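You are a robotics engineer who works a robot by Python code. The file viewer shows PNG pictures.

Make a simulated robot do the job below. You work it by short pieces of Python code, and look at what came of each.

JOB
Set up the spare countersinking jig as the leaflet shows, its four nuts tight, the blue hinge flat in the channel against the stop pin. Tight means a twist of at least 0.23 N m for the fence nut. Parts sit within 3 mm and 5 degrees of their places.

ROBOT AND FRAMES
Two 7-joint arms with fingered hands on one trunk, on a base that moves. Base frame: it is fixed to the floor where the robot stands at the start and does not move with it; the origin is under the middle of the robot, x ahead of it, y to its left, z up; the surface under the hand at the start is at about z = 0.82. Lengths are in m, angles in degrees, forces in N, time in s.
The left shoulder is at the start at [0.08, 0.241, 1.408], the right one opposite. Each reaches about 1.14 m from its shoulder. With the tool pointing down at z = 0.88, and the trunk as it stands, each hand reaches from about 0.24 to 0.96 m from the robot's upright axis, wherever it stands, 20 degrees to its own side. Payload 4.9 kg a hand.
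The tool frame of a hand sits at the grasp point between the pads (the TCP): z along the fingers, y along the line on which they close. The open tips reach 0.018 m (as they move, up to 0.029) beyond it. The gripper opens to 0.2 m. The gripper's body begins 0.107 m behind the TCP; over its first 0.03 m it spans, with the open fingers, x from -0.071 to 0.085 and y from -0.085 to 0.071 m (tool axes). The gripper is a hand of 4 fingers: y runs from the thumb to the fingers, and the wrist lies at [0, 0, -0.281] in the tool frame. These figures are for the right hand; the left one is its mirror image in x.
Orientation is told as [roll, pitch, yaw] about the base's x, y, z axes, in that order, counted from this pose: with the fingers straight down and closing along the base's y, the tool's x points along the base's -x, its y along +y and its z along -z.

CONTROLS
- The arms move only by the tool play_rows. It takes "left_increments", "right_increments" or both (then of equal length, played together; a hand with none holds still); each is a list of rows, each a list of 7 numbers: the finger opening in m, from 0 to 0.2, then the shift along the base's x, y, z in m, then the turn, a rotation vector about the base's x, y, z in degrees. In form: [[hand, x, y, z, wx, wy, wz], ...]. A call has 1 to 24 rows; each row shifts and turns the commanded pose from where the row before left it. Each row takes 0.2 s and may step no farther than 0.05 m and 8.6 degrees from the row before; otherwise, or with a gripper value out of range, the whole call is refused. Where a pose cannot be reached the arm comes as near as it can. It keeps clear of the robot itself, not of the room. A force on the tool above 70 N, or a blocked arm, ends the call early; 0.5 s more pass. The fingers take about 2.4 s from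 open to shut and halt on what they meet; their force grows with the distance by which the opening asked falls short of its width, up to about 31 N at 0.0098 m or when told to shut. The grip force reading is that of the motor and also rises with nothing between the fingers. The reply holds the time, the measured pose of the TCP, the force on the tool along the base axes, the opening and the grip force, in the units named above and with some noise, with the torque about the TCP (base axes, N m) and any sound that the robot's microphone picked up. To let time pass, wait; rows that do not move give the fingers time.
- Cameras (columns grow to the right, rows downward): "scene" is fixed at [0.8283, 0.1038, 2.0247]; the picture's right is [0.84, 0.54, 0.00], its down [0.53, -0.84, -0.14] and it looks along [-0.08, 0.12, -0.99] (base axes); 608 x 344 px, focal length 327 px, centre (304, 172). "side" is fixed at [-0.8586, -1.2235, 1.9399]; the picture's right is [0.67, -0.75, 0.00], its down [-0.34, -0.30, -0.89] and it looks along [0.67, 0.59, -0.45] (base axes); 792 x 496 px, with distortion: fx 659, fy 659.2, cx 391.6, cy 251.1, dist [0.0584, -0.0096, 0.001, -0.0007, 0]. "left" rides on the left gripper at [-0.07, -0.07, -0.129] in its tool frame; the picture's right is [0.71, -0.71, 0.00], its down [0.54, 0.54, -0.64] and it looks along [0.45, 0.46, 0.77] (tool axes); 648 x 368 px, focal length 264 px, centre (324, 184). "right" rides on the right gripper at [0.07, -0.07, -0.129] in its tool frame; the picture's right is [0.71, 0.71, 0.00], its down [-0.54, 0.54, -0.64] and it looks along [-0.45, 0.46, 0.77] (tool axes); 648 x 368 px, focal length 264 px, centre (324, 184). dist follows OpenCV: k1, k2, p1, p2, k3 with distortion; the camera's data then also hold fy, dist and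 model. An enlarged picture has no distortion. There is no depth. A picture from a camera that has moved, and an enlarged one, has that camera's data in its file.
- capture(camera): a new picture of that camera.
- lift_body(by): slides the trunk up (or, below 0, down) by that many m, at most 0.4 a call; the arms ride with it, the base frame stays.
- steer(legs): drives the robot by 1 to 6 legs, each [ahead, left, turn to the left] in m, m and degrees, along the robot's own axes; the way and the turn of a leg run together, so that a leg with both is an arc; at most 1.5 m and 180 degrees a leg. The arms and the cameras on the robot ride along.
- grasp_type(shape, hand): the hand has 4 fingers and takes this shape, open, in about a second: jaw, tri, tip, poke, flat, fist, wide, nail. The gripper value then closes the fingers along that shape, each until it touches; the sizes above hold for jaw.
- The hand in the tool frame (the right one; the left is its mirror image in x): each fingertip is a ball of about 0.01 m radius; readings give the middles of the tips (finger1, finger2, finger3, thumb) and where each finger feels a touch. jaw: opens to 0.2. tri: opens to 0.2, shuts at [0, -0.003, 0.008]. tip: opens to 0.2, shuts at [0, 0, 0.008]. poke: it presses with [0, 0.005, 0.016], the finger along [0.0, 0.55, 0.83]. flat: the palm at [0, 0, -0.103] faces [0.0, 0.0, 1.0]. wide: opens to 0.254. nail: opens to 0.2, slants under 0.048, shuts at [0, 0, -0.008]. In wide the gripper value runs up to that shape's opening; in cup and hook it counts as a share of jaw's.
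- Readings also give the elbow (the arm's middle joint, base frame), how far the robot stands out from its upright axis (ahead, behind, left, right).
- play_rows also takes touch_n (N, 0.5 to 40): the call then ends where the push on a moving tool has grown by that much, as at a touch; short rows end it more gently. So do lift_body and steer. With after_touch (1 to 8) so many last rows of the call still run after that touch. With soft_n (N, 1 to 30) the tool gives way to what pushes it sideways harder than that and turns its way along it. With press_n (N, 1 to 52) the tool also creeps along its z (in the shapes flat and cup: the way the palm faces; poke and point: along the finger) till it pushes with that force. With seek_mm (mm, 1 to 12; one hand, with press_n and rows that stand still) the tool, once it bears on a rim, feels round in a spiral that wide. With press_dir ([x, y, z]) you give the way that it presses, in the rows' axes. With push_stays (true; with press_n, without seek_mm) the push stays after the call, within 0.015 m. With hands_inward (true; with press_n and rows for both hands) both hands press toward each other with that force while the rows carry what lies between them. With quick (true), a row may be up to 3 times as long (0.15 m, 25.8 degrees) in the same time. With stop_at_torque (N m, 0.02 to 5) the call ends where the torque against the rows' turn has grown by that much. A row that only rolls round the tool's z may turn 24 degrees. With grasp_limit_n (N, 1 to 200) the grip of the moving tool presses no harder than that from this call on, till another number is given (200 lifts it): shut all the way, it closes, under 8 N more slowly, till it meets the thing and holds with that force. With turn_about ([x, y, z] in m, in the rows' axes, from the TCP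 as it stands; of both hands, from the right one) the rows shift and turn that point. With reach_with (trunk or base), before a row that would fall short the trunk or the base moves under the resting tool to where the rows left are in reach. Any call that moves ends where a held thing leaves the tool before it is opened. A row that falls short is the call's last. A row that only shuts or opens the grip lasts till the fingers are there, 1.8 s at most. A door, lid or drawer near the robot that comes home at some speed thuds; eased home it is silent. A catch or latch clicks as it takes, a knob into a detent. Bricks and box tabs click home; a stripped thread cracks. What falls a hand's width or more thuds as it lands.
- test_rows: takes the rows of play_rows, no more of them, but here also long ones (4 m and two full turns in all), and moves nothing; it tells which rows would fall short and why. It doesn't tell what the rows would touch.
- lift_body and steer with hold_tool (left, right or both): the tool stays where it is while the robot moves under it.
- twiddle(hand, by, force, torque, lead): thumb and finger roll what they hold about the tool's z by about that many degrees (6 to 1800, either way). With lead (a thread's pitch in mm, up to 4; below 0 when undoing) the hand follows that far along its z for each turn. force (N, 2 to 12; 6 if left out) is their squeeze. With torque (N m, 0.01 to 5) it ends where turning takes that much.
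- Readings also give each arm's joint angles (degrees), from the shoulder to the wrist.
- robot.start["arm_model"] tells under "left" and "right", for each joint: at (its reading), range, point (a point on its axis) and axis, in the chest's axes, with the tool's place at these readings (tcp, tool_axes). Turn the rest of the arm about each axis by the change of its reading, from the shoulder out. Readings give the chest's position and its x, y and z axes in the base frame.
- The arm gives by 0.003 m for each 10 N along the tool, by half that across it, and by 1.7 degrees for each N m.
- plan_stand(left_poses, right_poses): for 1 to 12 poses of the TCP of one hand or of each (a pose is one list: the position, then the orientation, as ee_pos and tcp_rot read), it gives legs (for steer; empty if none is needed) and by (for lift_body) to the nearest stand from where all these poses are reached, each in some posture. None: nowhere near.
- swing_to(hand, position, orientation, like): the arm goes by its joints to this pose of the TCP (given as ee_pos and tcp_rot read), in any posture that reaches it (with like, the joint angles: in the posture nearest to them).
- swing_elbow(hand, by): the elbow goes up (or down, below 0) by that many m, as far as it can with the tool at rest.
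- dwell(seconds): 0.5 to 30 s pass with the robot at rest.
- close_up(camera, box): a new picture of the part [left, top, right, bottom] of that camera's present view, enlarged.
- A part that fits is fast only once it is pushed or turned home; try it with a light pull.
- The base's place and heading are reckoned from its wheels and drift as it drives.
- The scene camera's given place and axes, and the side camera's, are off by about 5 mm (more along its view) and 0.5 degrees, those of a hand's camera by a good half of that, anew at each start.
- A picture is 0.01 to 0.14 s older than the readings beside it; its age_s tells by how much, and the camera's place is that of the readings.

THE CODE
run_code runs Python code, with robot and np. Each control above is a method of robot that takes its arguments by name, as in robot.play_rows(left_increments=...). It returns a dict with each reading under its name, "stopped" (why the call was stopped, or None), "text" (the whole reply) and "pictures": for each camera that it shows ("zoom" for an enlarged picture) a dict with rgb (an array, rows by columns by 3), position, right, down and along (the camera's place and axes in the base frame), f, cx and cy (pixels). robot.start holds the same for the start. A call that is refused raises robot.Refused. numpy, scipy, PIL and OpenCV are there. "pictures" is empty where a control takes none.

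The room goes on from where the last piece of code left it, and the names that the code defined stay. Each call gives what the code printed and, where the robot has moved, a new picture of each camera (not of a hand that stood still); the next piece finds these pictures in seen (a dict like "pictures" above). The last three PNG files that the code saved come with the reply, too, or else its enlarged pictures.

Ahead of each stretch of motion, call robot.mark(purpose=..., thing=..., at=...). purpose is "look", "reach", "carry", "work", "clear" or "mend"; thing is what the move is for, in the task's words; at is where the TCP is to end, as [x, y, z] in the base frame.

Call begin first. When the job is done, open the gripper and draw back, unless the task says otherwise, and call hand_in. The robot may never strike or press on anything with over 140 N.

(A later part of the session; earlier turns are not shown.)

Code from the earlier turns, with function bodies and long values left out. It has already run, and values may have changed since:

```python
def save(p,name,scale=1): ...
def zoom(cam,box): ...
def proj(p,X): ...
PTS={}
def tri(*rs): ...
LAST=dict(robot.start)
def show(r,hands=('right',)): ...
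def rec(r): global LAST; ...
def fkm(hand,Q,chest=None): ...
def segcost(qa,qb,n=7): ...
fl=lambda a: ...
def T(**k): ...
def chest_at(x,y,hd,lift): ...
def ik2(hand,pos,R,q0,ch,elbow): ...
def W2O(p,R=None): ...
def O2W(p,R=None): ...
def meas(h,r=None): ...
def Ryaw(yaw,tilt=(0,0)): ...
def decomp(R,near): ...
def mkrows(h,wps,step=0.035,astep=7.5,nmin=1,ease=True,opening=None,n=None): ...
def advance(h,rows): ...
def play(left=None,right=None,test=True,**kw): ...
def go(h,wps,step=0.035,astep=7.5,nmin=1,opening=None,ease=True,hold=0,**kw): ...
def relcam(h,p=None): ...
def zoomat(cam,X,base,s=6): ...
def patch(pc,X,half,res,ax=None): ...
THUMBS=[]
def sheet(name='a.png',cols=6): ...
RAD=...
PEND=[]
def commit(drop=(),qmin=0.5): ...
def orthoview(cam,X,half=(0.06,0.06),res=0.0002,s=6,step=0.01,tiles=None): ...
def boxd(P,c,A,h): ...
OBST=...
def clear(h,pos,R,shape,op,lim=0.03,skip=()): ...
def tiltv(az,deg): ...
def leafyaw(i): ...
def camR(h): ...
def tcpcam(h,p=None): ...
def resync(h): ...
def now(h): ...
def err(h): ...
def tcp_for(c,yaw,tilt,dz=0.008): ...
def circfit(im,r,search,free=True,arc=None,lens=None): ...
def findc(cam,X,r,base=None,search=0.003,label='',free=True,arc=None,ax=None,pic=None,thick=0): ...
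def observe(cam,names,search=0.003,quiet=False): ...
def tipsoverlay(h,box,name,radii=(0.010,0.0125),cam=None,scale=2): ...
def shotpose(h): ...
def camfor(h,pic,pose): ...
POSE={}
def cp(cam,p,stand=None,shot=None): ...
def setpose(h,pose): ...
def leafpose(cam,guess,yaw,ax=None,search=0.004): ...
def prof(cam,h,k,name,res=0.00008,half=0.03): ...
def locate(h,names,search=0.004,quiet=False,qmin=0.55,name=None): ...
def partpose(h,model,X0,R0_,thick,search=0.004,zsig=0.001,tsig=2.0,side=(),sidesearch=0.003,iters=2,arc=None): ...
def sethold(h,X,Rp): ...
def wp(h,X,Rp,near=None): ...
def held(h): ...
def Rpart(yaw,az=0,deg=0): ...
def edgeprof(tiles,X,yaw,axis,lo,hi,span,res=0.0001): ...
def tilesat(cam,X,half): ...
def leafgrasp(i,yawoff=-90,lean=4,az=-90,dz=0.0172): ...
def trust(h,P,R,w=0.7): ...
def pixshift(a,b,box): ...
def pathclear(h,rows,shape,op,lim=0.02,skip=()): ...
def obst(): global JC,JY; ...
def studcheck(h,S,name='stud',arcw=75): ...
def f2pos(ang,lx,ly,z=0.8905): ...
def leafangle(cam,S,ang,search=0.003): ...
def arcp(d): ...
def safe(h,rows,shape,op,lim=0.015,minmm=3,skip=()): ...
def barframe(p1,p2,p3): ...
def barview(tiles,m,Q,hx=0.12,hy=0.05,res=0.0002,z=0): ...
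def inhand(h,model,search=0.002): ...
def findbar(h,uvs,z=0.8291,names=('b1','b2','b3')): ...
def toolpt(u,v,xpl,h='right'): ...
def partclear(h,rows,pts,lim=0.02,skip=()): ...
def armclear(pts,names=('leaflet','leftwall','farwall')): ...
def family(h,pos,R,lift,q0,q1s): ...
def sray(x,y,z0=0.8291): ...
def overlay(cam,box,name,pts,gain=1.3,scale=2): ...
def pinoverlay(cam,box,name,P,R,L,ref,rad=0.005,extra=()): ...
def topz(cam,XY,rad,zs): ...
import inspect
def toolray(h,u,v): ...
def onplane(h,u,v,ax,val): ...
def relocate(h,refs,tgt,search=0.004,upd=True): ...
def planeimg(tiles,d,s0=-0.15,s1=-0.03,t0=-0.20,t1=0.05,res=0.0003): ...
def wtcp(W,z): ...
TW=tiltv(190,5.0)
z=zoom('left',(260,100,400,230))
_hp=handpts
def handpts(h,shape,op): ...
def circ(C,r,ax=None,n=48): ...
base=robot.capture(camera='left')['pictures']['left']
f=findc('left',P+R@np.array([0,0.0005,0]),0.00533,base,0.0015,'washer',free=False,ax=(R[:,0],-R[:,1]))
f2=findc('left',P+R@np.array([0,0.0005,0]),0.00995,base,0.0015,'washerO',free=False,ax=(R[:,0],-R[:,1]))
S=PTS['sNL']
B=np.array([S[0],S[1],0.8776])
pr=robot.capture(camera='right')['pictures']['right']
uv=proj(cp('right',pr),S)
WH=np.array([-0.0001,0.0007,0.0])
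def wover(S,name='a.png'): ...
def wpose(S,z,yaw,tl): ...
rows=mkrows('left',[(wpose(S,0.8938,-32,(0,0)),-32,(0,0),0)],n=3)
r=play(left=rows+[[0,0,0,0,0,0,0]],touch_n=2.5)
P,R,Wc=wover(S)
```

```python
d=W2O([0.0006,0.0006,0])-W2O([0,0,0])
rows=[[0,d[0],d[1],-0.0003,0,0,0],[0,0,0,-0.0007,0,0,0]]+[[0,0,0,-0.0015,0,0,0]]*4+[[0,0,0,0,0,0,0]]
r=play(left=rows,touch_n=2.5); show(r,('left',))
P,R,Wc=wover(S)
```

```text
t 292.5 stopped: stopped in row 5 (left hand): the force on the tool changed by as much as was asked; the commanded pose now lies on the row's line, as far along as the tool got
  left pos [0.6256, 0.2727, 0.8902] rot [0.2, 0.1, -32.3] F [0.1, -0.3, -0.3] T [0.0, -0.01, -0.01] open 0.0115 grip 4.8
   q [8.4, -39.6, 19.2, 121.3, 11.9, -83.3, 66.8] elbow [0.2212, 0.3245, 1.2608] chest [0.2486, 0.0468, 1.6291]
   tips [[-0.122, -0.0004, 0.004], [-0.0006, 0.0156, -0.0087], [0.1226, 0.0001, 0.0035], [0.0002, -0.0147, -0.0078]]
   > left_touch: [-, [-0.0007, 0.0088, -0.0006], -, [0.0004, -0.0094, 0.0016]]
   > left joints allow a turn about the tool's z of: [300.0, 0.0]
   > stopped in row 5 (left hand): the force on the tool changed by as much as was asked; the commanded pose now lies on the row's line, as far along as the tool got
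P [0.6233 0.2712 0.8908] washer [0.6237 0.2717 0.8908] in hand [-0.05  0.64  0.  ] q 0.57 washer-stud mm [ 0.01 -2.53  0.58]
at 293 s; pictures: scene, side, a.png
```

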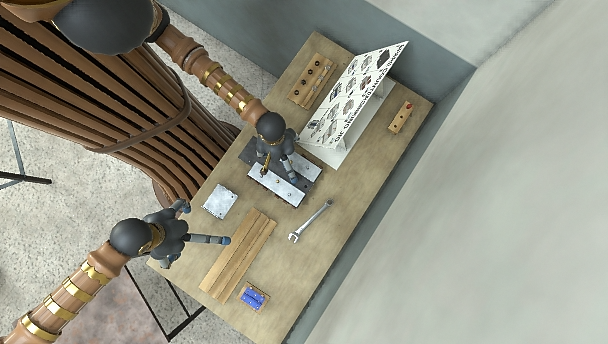

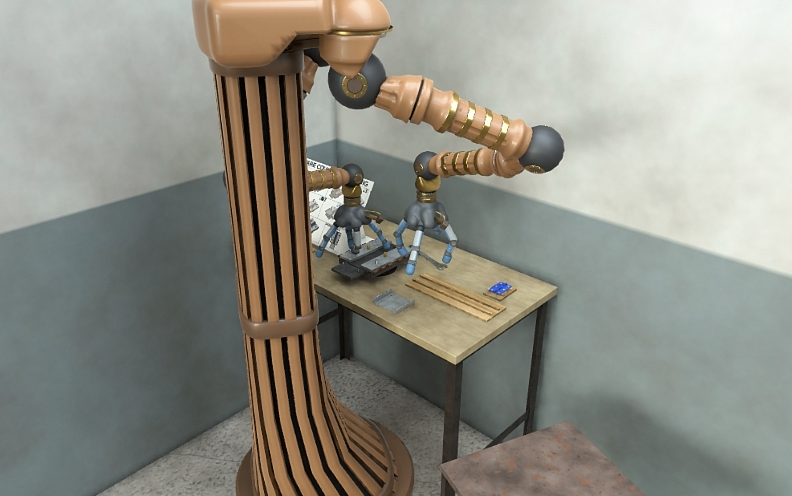

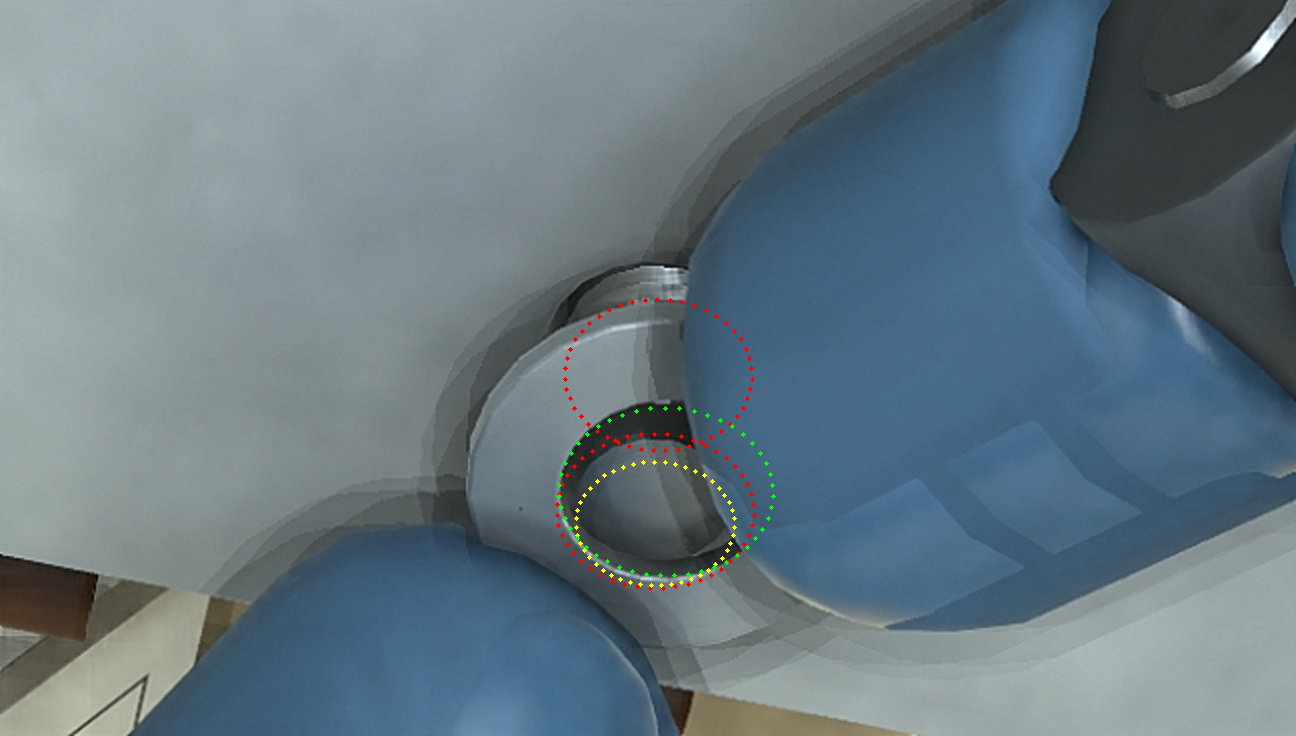

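```python
d=W2O([0.0006,0.0011,0])-W2O([0,0,0])
rows=[[0,d[0],d[1],0,0,0,0],[0,0,0,-0.001,0,0,0]]+[[0,0,0,-0.0015,0,0,0]]*3+[[0,0,0,0,0,0,0]]
r=play(left=rows,touch_n=3.5); show(r,('left',))
P,R,Wc=wover(S)
```

```text
t 293.9 stopped: stopped in row 4 (left hand): the force on the tool changed by as much as was asked; the commanded pose now lies on the row's line, as far along as the tool got
  left pos [0.6272, 0.2726, 0.8908] rot [0.2, 0.1, -32.3] F [-1.8, -0.6, 1.0] T [-0.01, 0.01, -0.01] open 0.0108 grip 4.8
   q [8.3, -39.4, 19.5, 121.2, 12.0, -83.5, 66.5] elbow [0.2216, 0.3251, 1.2568] chest [0.2467, 0.0458, 1.6293]
   tips [[-0.1215, 0.0007, 0.0043], [0.0003, 0.0163, -0.0074], [0.1211, 0.0005, 0.004], [0.0, -0.013, -0.0077]]
   > left_touch: [-, [-0.0007, 0.0096, 0.0003], -, [-0.0001, -0.0082, 0.0001]]
   > left joints allow a turn about the tool's z of: [300.0, 0.0]
   > stopped in row 4 (left hand): the force on the tool changed by as much as was asked; the commanded pose now lies on the row's line, as far along as the tool got
P [0.6239 0.274  0.891 ] washer [0.6246 0.2747 0.891 ] in hand [-0.26  0.96 -0.  ] q 0.72 washer-stud mm [0.98 0.43 0.76]
at 294 s; pictures: scene, side, a.png
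```

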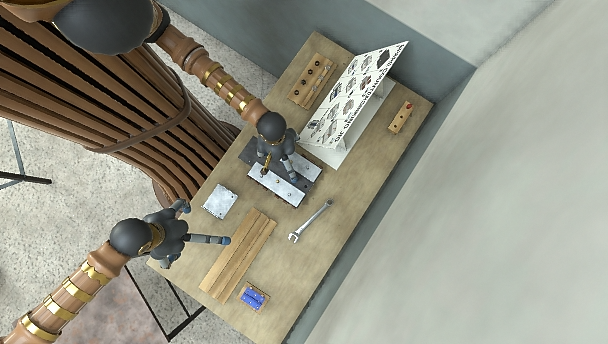

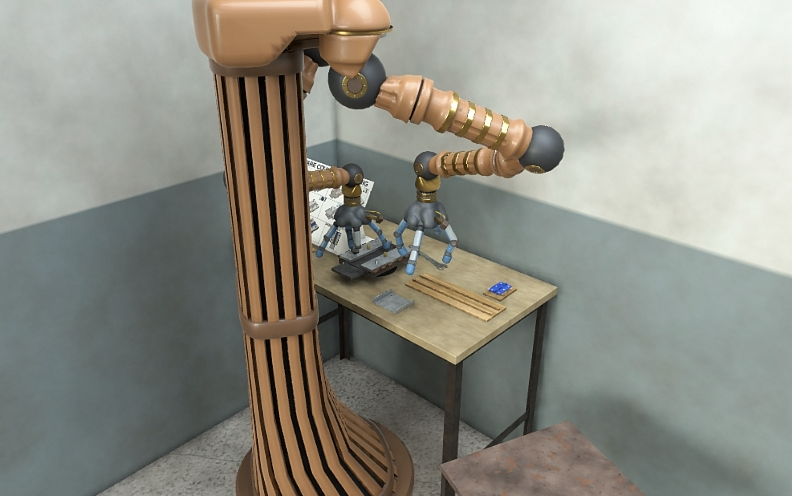

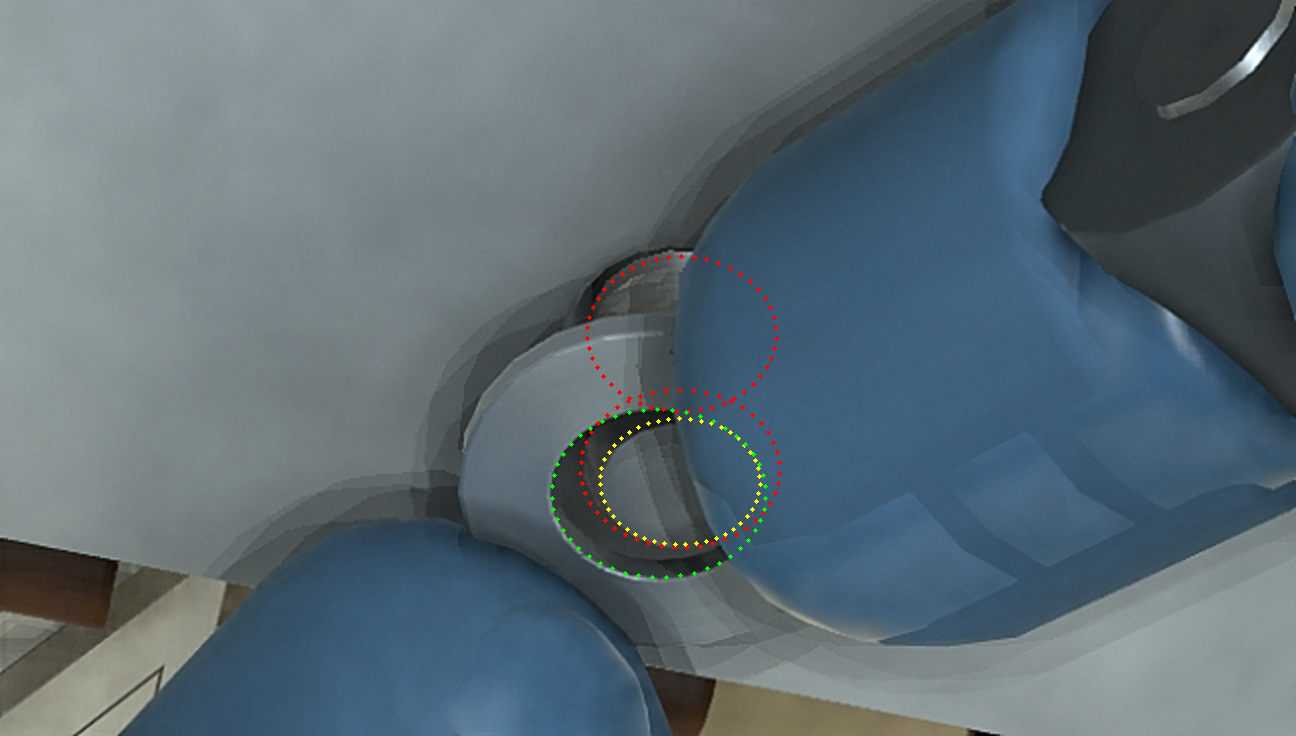

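```python
d=W2O([-0.0006,-0.0002,0])-W2O([0,0,0])
r=play(left=[[0,d[0],d[1],-0.001,0,0,0],[0,0,0,-0.001,0,0,0]])
robot.mark(purpose='clear',thing='washer',at=list(W2O([S[0],S[1],0.92])))
r=play(left=[[0.021,0,0,0,0,0,0],[0.021,0,0,0.002,0,0,0],[0.021,0,0,0.008,0,0,0],[0.021,0,0,0.010,0,0,0]]); show(r,('left',))
save(zoom('left',(270,100,380,190)),'a.png',1.5)
```

```text
t 297.3 stopped: None
  left pos [0.6272, 0.2727, 0.9067] rot [0.2, 0.1, -32.3] F [-0.4, 0.6, 1.3] T [-0.01, 0.03, 0.0] open 0.0212 grip 0.0
   q [8.7, -39.9, 19.8, 123.7, 12.3, -85.4, 66.4] elbow [0.2196, 0.3245, 1.2603] chest [0.2471, 0.0459, 1.6293]
   tips [[-0.1426, -0.0003, -0.0109], [0.0001, 0.0205, -0.0076], [0.1462, -0.0002, -0.0129], [0.0, -0.0196, -0.0077]]
   > left joints allow a turn about the tool's z of: [300.0, 0.0]
at 297 s; pictures: scene, left, side, a.png
```

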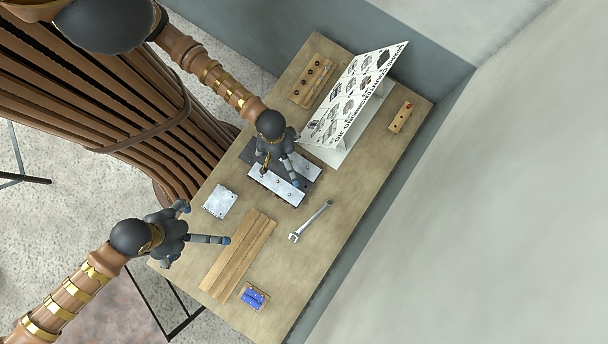

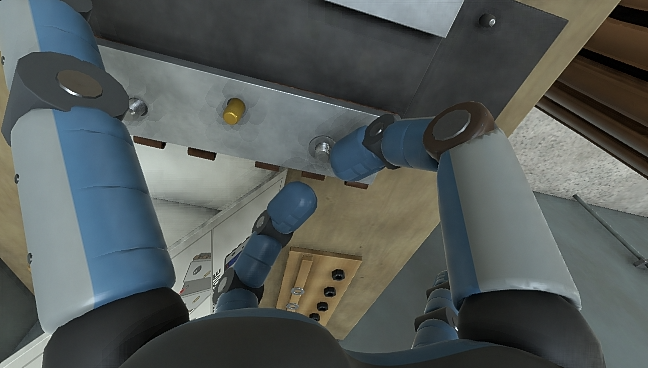

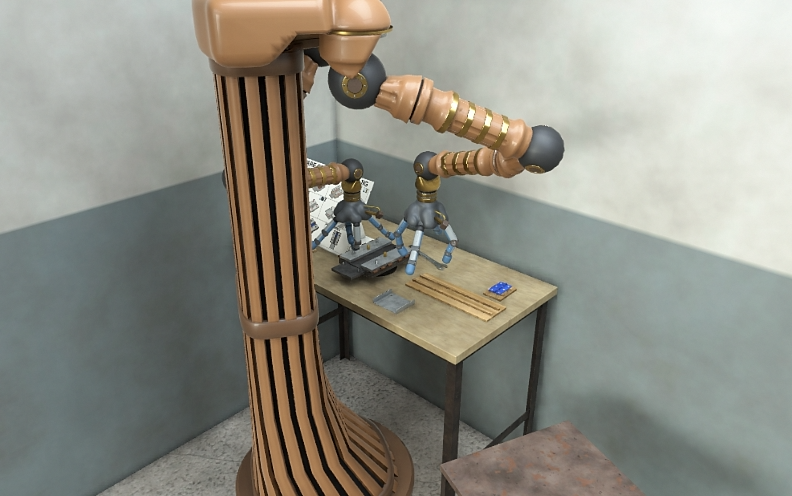

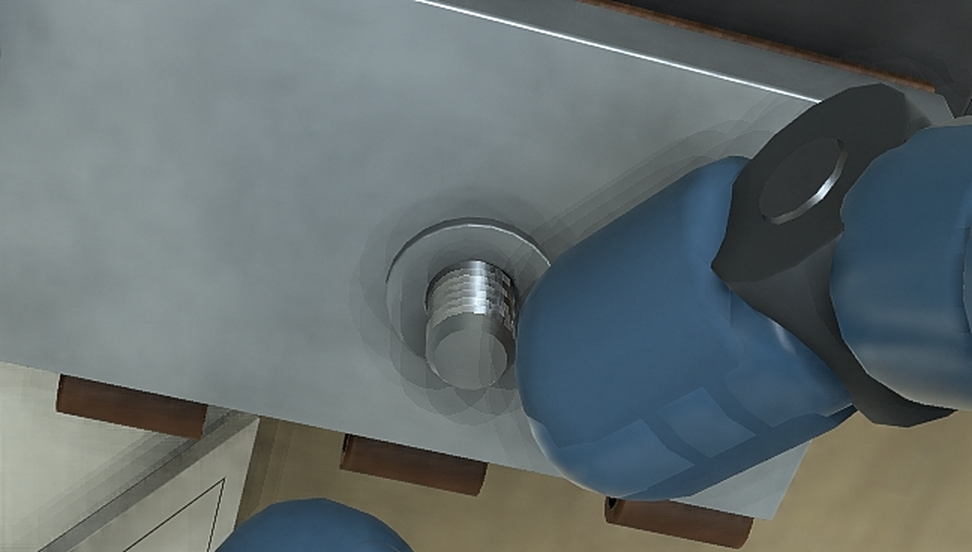

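```python
P,R=locate('left',['sNL','sFL']); PEND.clear()
PTS['dL']=np.array([0.683,0.256,0.894]); RAD['dL']=0.004
PTS['pR']=np.array([0.553,0.1805,0.8725]); RAD['pR']=0.002
o=observe('left',['dL','pR'],0.002); PEND.clear(); sheet('b.png')
trust('left',P,R,0.5)
def towasher(name,via):
    W=PTS[name]
    robot.mark(purpose='reach',thing='washer',at=list(W2O(wtcp(W,0.8356))))
    rows=mkrows('left',via+[((0.594,W[1]-0.035,0.895),-80,TW,0.021),(wtcp(W,0.868)-[0.002,0,0],-80,TW,0.021),(wtcp(W,0.848),-80,TW,0.021)],step=0.035,astep=7.5)
    print(len(rows)); safe('left',rows,'nail',0.021,0.012,minmm=4)
    r=play(left=rows+[[0.021,0,0,0,0,0,0]]); show(r,('left',)); return r
r=towasher('w2',[((0.615,0.305,0.922),-45,(0,0),0.021),((0.600,0.40,0.922),-70,tiltv(190,3),0.021)])
P,R=relocate('left',['w3','w4','n1','n3','n4','w2'],['w2'],upd=False); sheet('a.png',8)
```

```text
locate [('sNL', 0.89)] P [0.6236 0.2743 0.9074] -cmd [ 0.29  0.47 -1.65] shot [0.32 0.16 0.06] sd [0.25 0.54 0.75] res [-0.1  0. ]
left dL d mm [-0.79  1.02] r 3.74 q 0.75
left pR d mm [1.23 0.48] r 1.96 q 0.57
12
clearance {('leaflet', 'finger'): (8.7, 11)}
t 300.2 stopped: None
  left pos [0.607, 0.5556, 0.8474] rot [4.7, -0.3, -80.7] F [0.3, 0.1, -0.6] T [0.04, -0.01, -0.02] open 0.0213 grip 0.1
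   q [-9.9, -50.8, 49.3, 98.5, 40.5, -61.2, -2.3] elbow [0.227, 0.4553, 1.3253] chest [0.2483, 0.0486, 1.6292]
   tips [[-0.1426, -0.0003, -0.0109], [0.0001, 0.0205, -0.0076], [0.1462, -0.0002, -0.0129], [0.0, -0.0196, -0.0077]]
   > left joints allow a turn about the tool's z of: [190.0, -100.0]
locate [('w3', 0.96), ('w4', 0.81), ('n1', 0.85), ('n3', 0.61), ('w2', 0.74)] P [0.6001 0.5535 0.848 ] -cmd [ 2.85 -0.73  0.01] shot [ 0.3  -2.23  0.35] sd [0.19 0.19 0.26] res [-0.2  0.2 -0.5  0.1  0.5 -1.  -0.7  0.2  0.7  0.3]
left w2 d mm [ 0.07 -0.1 ] r 5.31 q 0.72
at 300 s; pictures: scene, left, side, b.png, a.png
```

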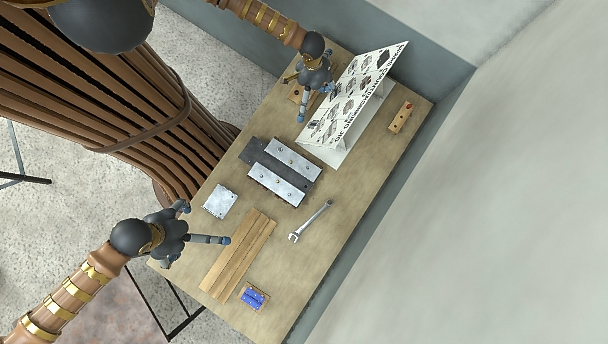

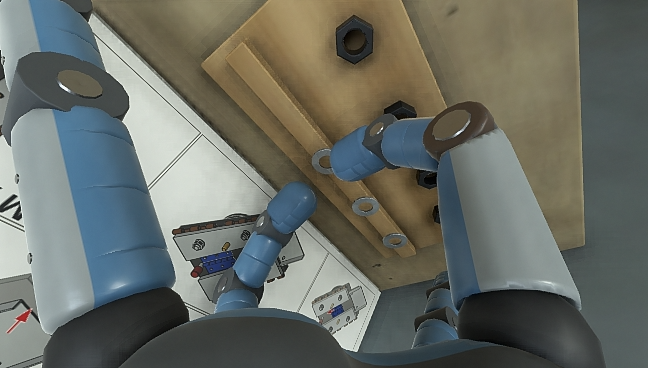

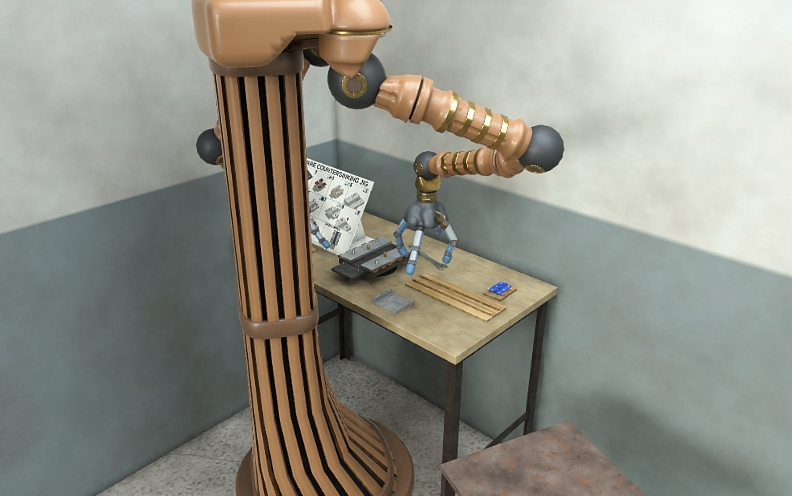

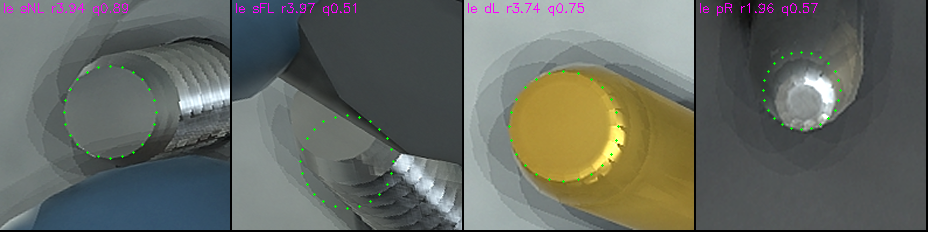

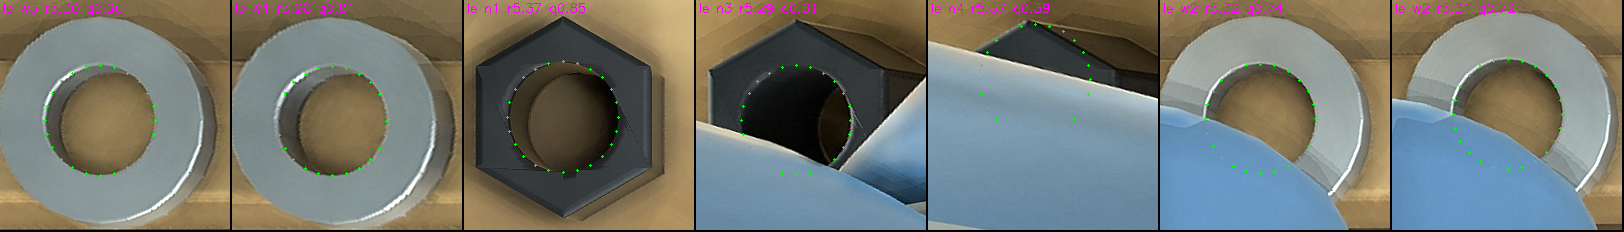

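```python
def washdown(name,P,R,refs):
    W=PTS[name]; trust('left',P,R,0.85)
    rows=mkrows('left',[(wtcp(W,0.842),-80,TW,0.021),(wtcp(W,0.8360),-80,TW,0.021)],n=5)
    r=play(left=rows+[[0.021,0,0,0,0,0,0]]*2,touch_n=6); show(r,('left',))
    P,R=relocate('left',refs,[name],upd=False); THUMBS.clear()
    for t in r['left_fingertips']: print(np.round(P+R@np.array(t),4))
    print('washer in tool',np.round(R.T@(W-P)*1000,2))
    save(zoom('left',(260,120,400,230)),'a.png',1.2)
    return P,R
P,R=washdown('w2',P,R,['w3','w4','n1','w2'])
```

```text
t 302.0 stopped: None
  left pos [0.6021, 0.555, 0.8357] rot [5.1, -0.1, -80.7] F [-0.3, 0.2, 0.6] T [-0.01, -0.02, 0.0] open 0.0213 grip 0.2
   q [-9.5, -50.2, 48.5, 96.9, 39.9, -59.4, -2.9] elbow [0.2316, 0.4477, 1.3223] chest [0.2483, 0.0489, 1.6292]
   tips [[-0.1426, -0.0003, -0.0109], [0.0001, 0.0205, -0.0076], [0.1462, -0.0002, -0.0129], [0.0, -0.0196, -0.0077]]
   > left_mean force: [-0.29, -0.06, 0.15]
   > right_mean force: [-0.09, 0.28, -0.17]
   > left joints allow a turn about the tool's z of: [190.0, -90.0]
locate [('w3', 0.92), ('w4', 0.78), ('n1', 0.78), ('w2', 1.0)] P [0.5959 0.5543 0.8364] -cmd [-1.33  0.06  0.38] shot [ 0.94 -0.92  0.69] sd [0.19 0.18 0.27] res [-0.4  0.1 -0.8  0.3  0.4 -0.5  0.5  0.2]
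left w2 d mm [ 0.04 -0.07] r 5.33 q 1.0
[0.6191 0.4136 0.8474]
[0.6154 0.5578 0.8458]
[0.5695 0.6981 0.849 ]
[0.576  0.5508 0.8423]
washer in tool [-0.35  1.73 -0.34]
at 302 s; pictures: scene, left, side, a.png
```

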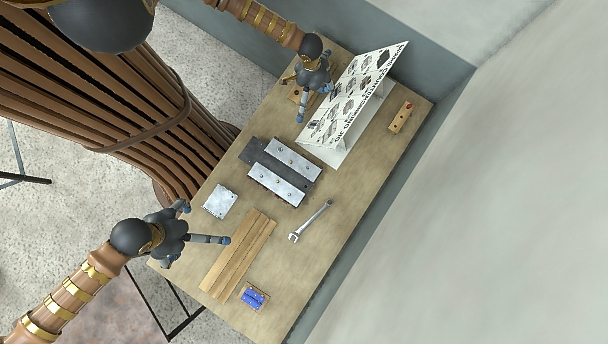

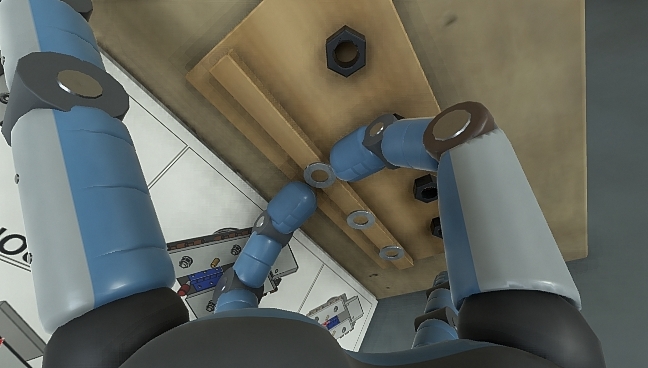

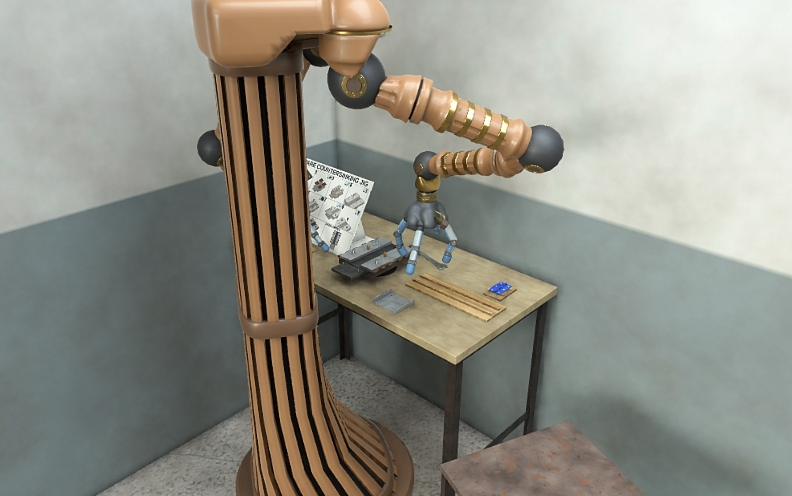

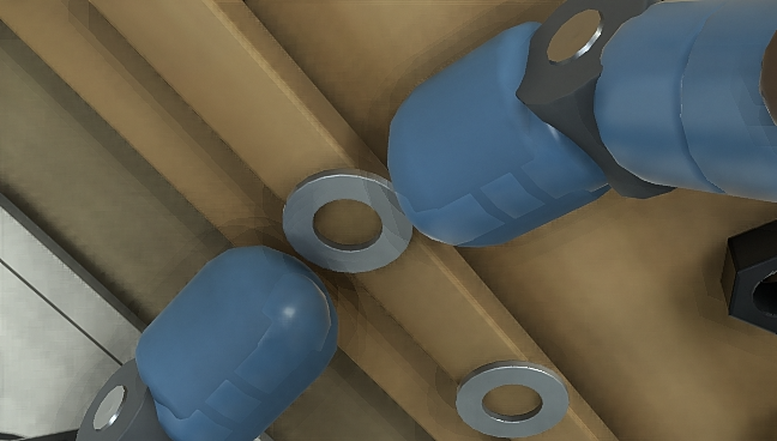

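```python
def washlift(name,P,R,stud):
    W=PTS[name]; dd=np.array([W[0]-0.0008,W[1],0.8356])-P; dd[:2]*=0.6; d=W2O(dd)-W2O([0,0,0])
    robot.mark(purpose='carry',thing='washer',at=list(W2O([*PTS[stud][:2],0.889])))
    trust('left',P,R,1.0)
    rows=[[0.021,*d,0,0,0],[0,0,0,0,0,0,0]]+[[0,-0.087*k,0,k,0,0,0] for k in(0.001,0.003,0.006,0.008,0.008,0.004)]
    r=play(left=rows,grasp_limit_n=5); show(r,('left',))
    return r
def touches(r,h='left'):
    for l in r['text'].split('\n'):
        if l.startswith(h+'_touch'): return eval(l.split(':',1)[1].replace('-,','None,').replace(' -]',' None]'))
    return [None]*4
r=washlift('w2',P,R,'sFL'); T=touches(r); print(T)
assert T[1] is not None and T[3] is not None
S=PTS['sFL']; TF=tiltv(-90,7)
rows=mkrows('left',[((0.594,0.51,0.915),-80,tiltv(190,4),0),((0.603,0.36,0.932),-62,tiltv(220,3),0),((0.635,0.272,0.935),-36,tiltv(-90,5),0),((0.70,0.256,0.933),-32,TF,0),((S[0]-0.003,S[1]-0.005,0.922),-32,TF,0),(wpose(S,0.899,-32,TF),-32,TF,0)],step=0.035,astep=7)
print(len(rows)); safe('left',rows,'nh',0.011,0.015,minmm=4)
r=play(left=rows+[[0,0,0,0,0,0,0]]); show(r,('left',))
P,R,Wc=wover(S)
```

```text
t 304.1 stopped: None
  left pos [0.5999, 0.5529, 0.8659] rot [5.1, 0.0, -80.7] F [-0.3, 0.0, 0.5] T [0.06, -0.02, 0.02] open 0.0125 grip 5.0
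   q [-8.3, -52.3, 48.9, 101.6, 40.5, -62.0, -1.8] elbow [0.2169, 0.4509, 1.3345] chest [0.248, 0.0488, 1.6292]
   tips [[-0.128, 0.0007, 0.002], [0.0001, 0.0147, -0.0081], [0.1316, 0.0005, -0.0016], [-0.0004, -0.0153, -0.0089]]
   > left_touch: [-, [-0.0011, 0.0085, -0.0002], -, [0.0007, -0.009, -0.0009]]
   > left joints allow a turn about the tool's z of: [190.0, -80.0]
[None, [-0.0011, 0.0085, -0.0002], None, [0.0007, -0.009, -0.0009]]
15
clearance {('leaflet', 'finger'): (8.7, 12), ('leaflet', 'palm'): (7.2, 14), ('sFL', 'tip'): (5.7, 14)}
t 307.6 stopped: None
  left pos [0.7465, 0.2698, 0.898] rot [5.9, 4.1, -32.4] F [0.1, 0.2, -0.3] T [-0.01, -0.01, -0.01] open 0.0124 grip 4.7
   q [10.2, -21.8, 19.8, 113.4, 0.1, -93.6, 62.5] elbow [0.3316, 0.271, 1.2] chest [0.2491, 0.0468, 1.6297]
   tips [[-0.128, 0.0007, 0.002], [0.0001, 0.0147, -0.0081], [0.1316, 0.0005, -0.0016], [-0.0004, -0.0153, -0.0089]]
   > left_touch: [-, [0.001, 0.0089, -0.0003], -, [0.0009, -0.0089, -0.0011]]
   > left joints allow a turn about the tool's z of: [300.0, -20.0]
P [0.7419 0.2705 0.8991] washer [0.7417 0.2708 0.8991] in hand [ 0.29  0.17 -0.  ] q 0.54 washer-stud mm [-1.91  0.17  8.91]
at 308 s; pictures: scene, left, side, a.png
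```

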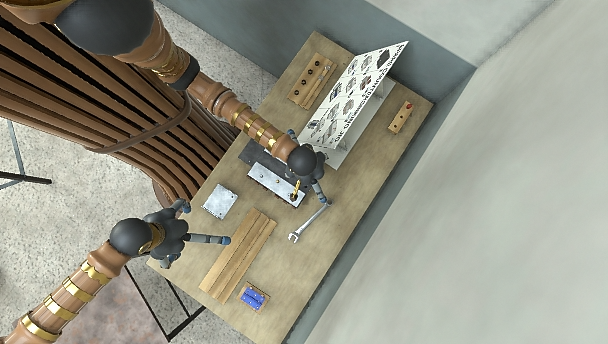

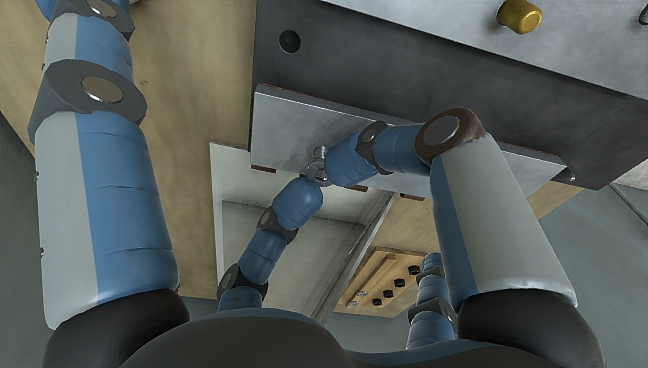

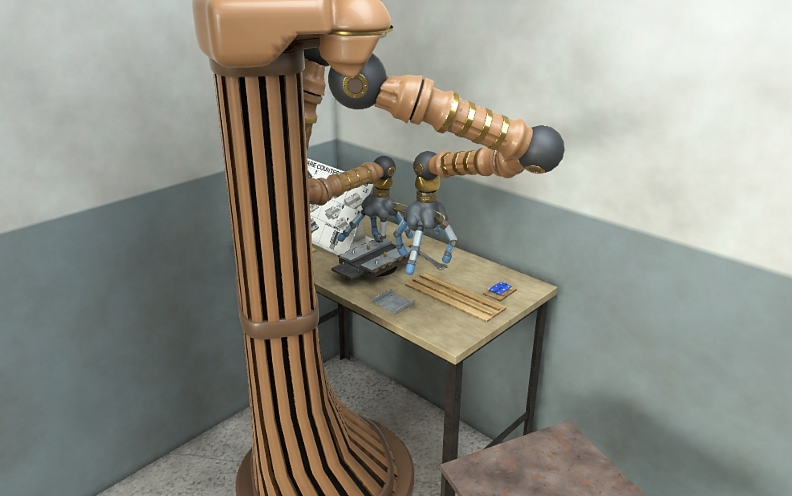

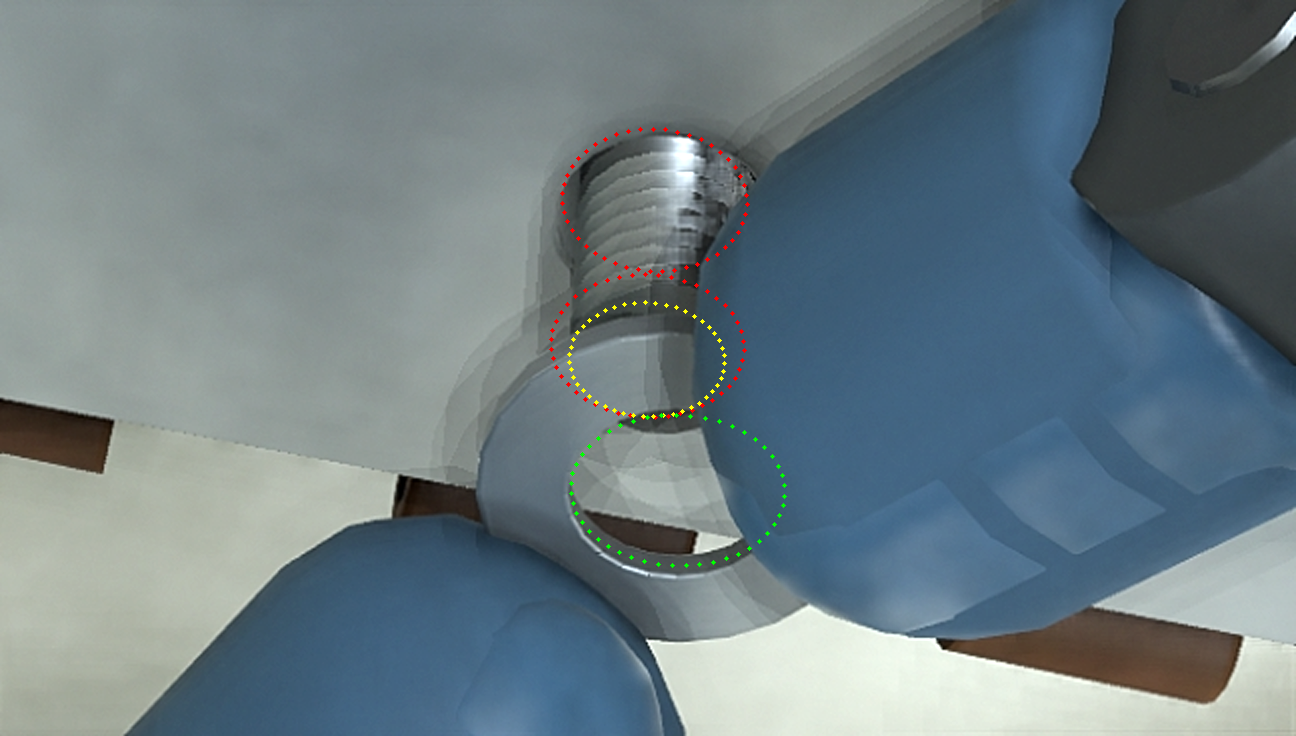

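```python
def shift(dx,dy,dz,n=1,op=0):
    d=W2O([dx/1000,dy/1000,0])-W2O([0,0,0]); return [[op,d[0]/n,d[1]/n,dz/1000/n,0,0,0]]*n
def wover(S,name='a.png',wz=0.0):
    POSE.pop('left',None)
    base=robot.capture(camera='left')['pictures']['left']
    P,R=O2W(*tcpcam('left',base)); POSE['left']=(LAST['t'],(P,R))
    ax=(R[:,0],-R[:,1])
    f=findc('left',P+R@np.array([0,0.0003,wz]),0.00533,base,0.001,'washer',free=False,ax=ax); THUMBS.clear()
    B=np.array([S[0],S[1],0.8776])
    print('P',P,'washer',f['X'],'in hand',np.round(R.T@(f['X']-P)*1000,2),'q',round(f['q'],2),'washer-stud mm',np.round((f['X']-S)*1000,2))
    overlay('left',(290,135,350,195),name,[(circ(B,0.005),(255,0,0)),(circ(S-[0,0,0.001],0.005),(255,0,0)),(circ(S,0.004),(255,255,0)),(circ(f['X'],0.00533,ax),(0,255,0))])
    return P,R,f['X']
r=play(left=shift(0.8,0.8,-5.5,3)+shift(0,0,0),touch_n=2.5); show(r,('left',))
P,R,Wc=wover(S,wz=-0.0005)
```

```text
t 308.5 stopped: None
  left pos [0.747, 0.271, 0.8931] rot [6.0, 4.1, -32.4] F [-0.5, 0.0, 0.1] T [0.01, -0.02, -0.01] open 0.0124 grip 5.4
   q [10.2, -21.8, 19.9, 112.5, 0.1, -92.7, 62.4] elbow [0.3318, 0.2705, 1.2002] chest [0.2494, 0.0467, 1.6296]
   tips [[-0.128, 0.0007, 0.002], [0.0001, 0.0147, -0.0081], [0.1316, 0.0005, -0.0016], [-0.0004, -0.0153, -0.0089]]
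   > left_touch: [-, [0.0008, 0.009, 0.0003], -, [0.0004, -0.008, -0.0013]]
   > left joints allow a turn about the tool's z of: [300.0, -20.0]
P [0.7441 0.2732 0.8912] washer [0.744  0.2731 0.8916] in hand [ 0.01 -0.12 -0.5 ] q 0.53 washer-stud mm [0.38 2.44 1.41]
at 309 s; pictures: scene, left, side, a.png
```

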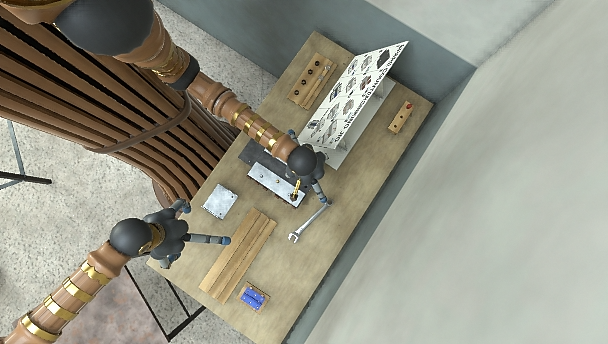

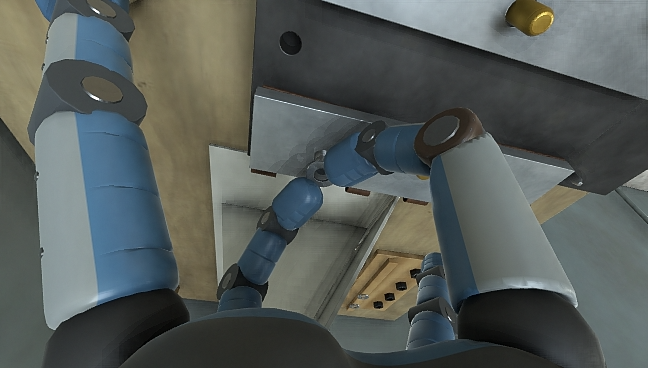

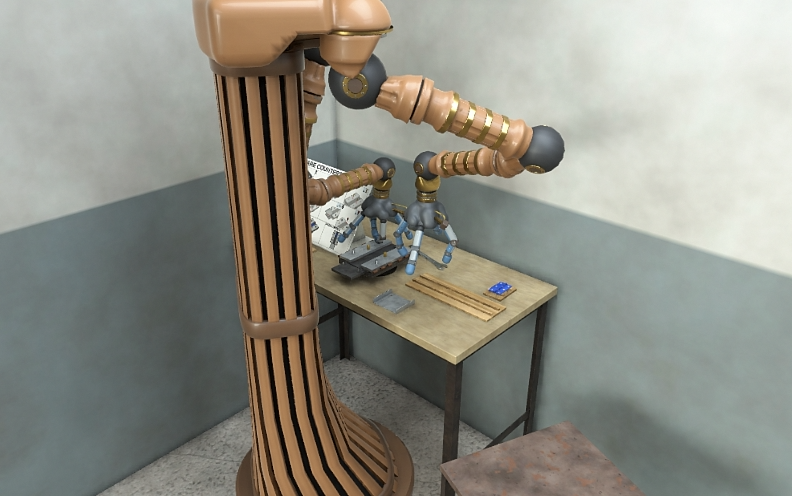

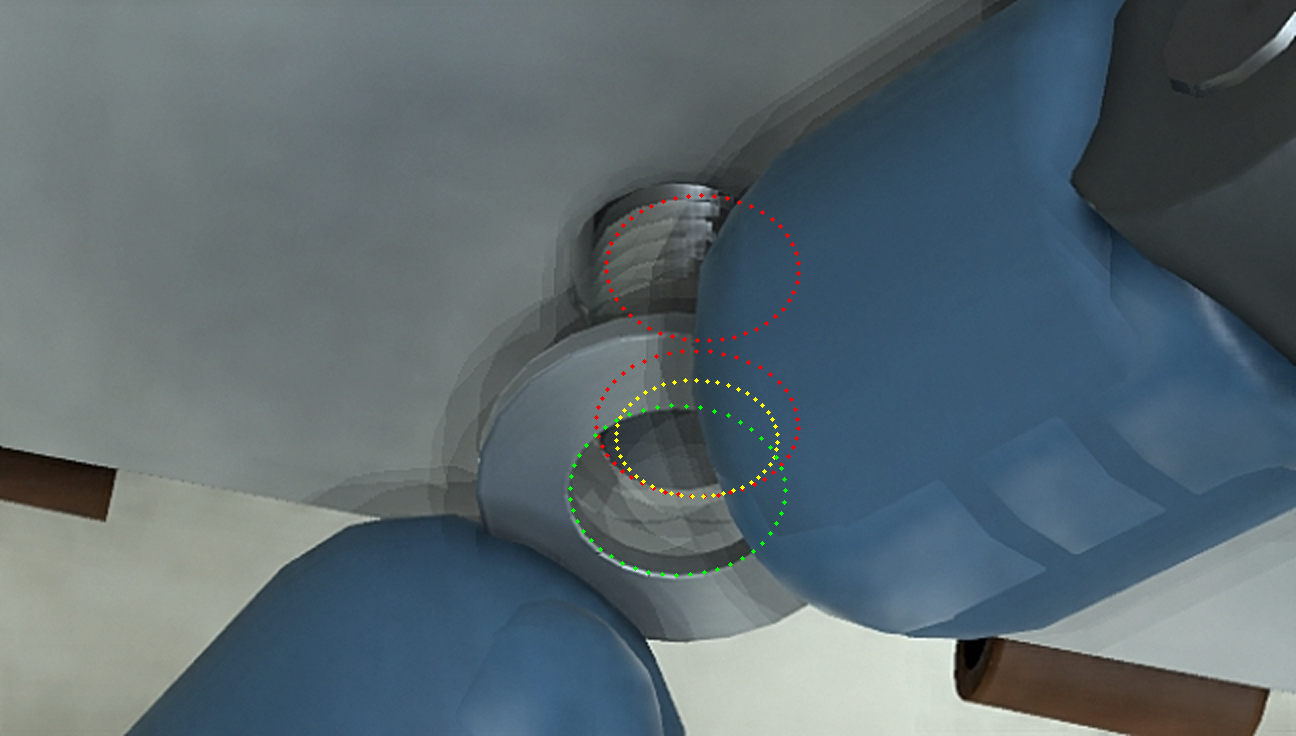

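```python
r=play(left=shift(0,-0.9,-0.5)+shift(0,0,-6,4)+shift(0,0,0),touch_n=2.5); show(r,('left',))
P,R,Wc=wover(S,wz=-0.0005)
```

```text
t 309.9 stopped: None
  left pos [0.7461, 0.2687, 0.8865] rot [6.0, 4.1, -32.4] F [-0.3, 1.4, 0.4] T [0.0, -0.02, 0.01] open 0.0124 grip 4.9
   q [10.2, -21.7, 19.7, 111.6, 0.0, -91.8, 62.6] elbow [0.3341, 0.2672, 1.1972] chest [0.2494, 0.0467, 1.6296]
   tips [[-0.128, 0.0007, 0.002], [0.0001, 0.0147, -0.0081], [0.1316, 0.0005, -0.0016], [-0.0004, -0.0153, -0.0089]]
   > left_touch: [-, [0.0009, 0.0094, 0.0004], -, [0.0008, -0.0091, -0.0013]]
   > left joints allow a turn about the tool's z of: [300.0, -30.0]
P [0.7439 0.2708 0.8854] washer [0.7437 0.2721 0.886 ] in hand [ 0.95  1.04 -0.5 ] q 0.43 washer-stud mm [-0.    1.49 -4.19]
at 310 s; pictures: scene, left, side, a.png
```

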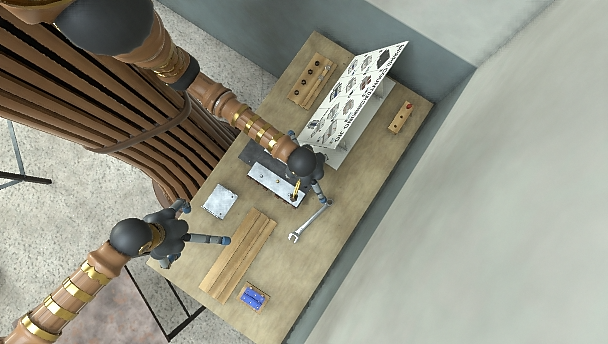

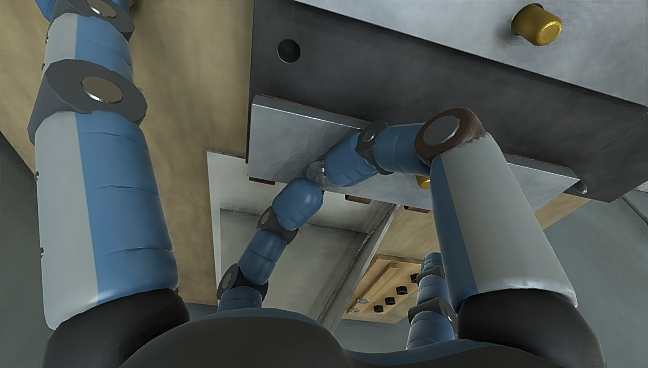

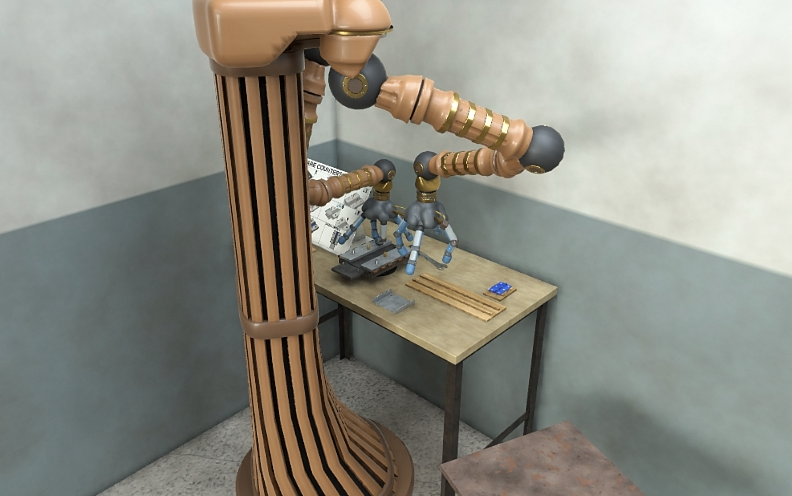

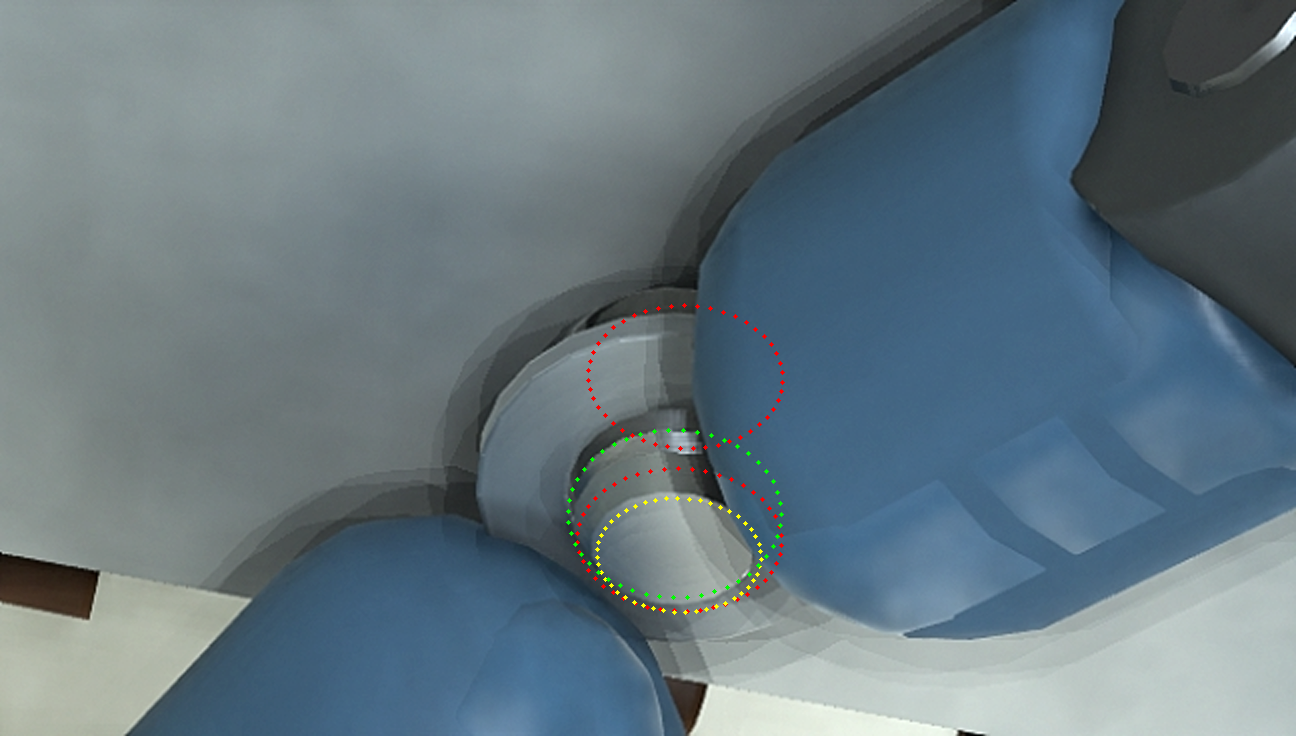

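```python
def letgo(S,tl):
    robot.mark(purpose='clear',thing='washer',at=list(W2O([S[0],S[1],0.91])))
    up=-Ryaw(-32,tl)[:,2]; up=W2O(up)-W2O([0,0,0])
    r=play(left=[[0.021,0,0,0,0,0,0]]+[[0.021,*(up*k),0,0,0] for k in(0.003,0.009,0.010)]); show(r,('left',))
    save(zoom('left',(270,100,380,190)),'b.png',1.0); return r
r=letgo(S,TF)
r=towasher('w3',[((0.725,0.258,0.926),-32,TF,0.021),((0.655,0.265,0.928),-35,tiltv(-90,4),0.021),((0.612,0.32,0.925),-50,(0,0),0.021),((0.598,0.42,0.922),-73,tiltv(190,3),0.021)])
P,R=relocate('left',['w4','n1','n2','n4','w3'],['w3'],upd=False); sheet('a.png',8)
```

```text
t 311.7 stopped: None
  left pos [0.7472, 0.2657, 0.9087] rot [6.0, 4.0, -32.4] F [0.2, 0.4, -0.5] T [0.01, 0.02, 0.01] open 0.021 grip 0.1
   q [10.3, -21.9, 19.5, 114.9, 0.0, -94.9, 62.7] elbow [0.3342, 0.2685, 1.1969] chest [0.2493, 0.0466, 1.6296]
   tips [[-0.1437, 0.0003, -0.0109], [0.0001, 0.02, -0.0082], [0.1466, -0.0001, -0.0131], [0.0, -0.02, -0.0076]]
   > left joints allow a turn about the tool's z of: [300.0, -20.0]
16
clearance {('leaflet', 'finger'): (2.3, 1)}
Traceback (most recent call last):
  File "code188", line 7, in <module>
    r=towasher('w3',[((0.725,0.258,0.926),-32,TF,0.021),((0.655,0.265,0.928),-35,tiltv(-90,4),0.021),((0.612,0.32,0.925),-50,(0,0),0.021),((0.598,0.42,0.922),-73,tiltv(190,3),0.021)])
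  File "code183", line 10, in towasher
    print(len(rows)); safe('left',rows,'nail',0.021,0.012,minmm=4)
                      ~~~~^^^^^^^^^^^^^^^^^^^^^^^^^^^^^^^^^^^^^^^^
  File "code73", line 4, in safe
    if any(v[0]<minmm for v in w.values()): raise RuntimeError('too close')
                                            ^^^^^^^^^^^^^^^^^^^^^^^^^^^^^^^
RuntimeError: too close
at 312 s; pictures: scene, left, side, b.png
```

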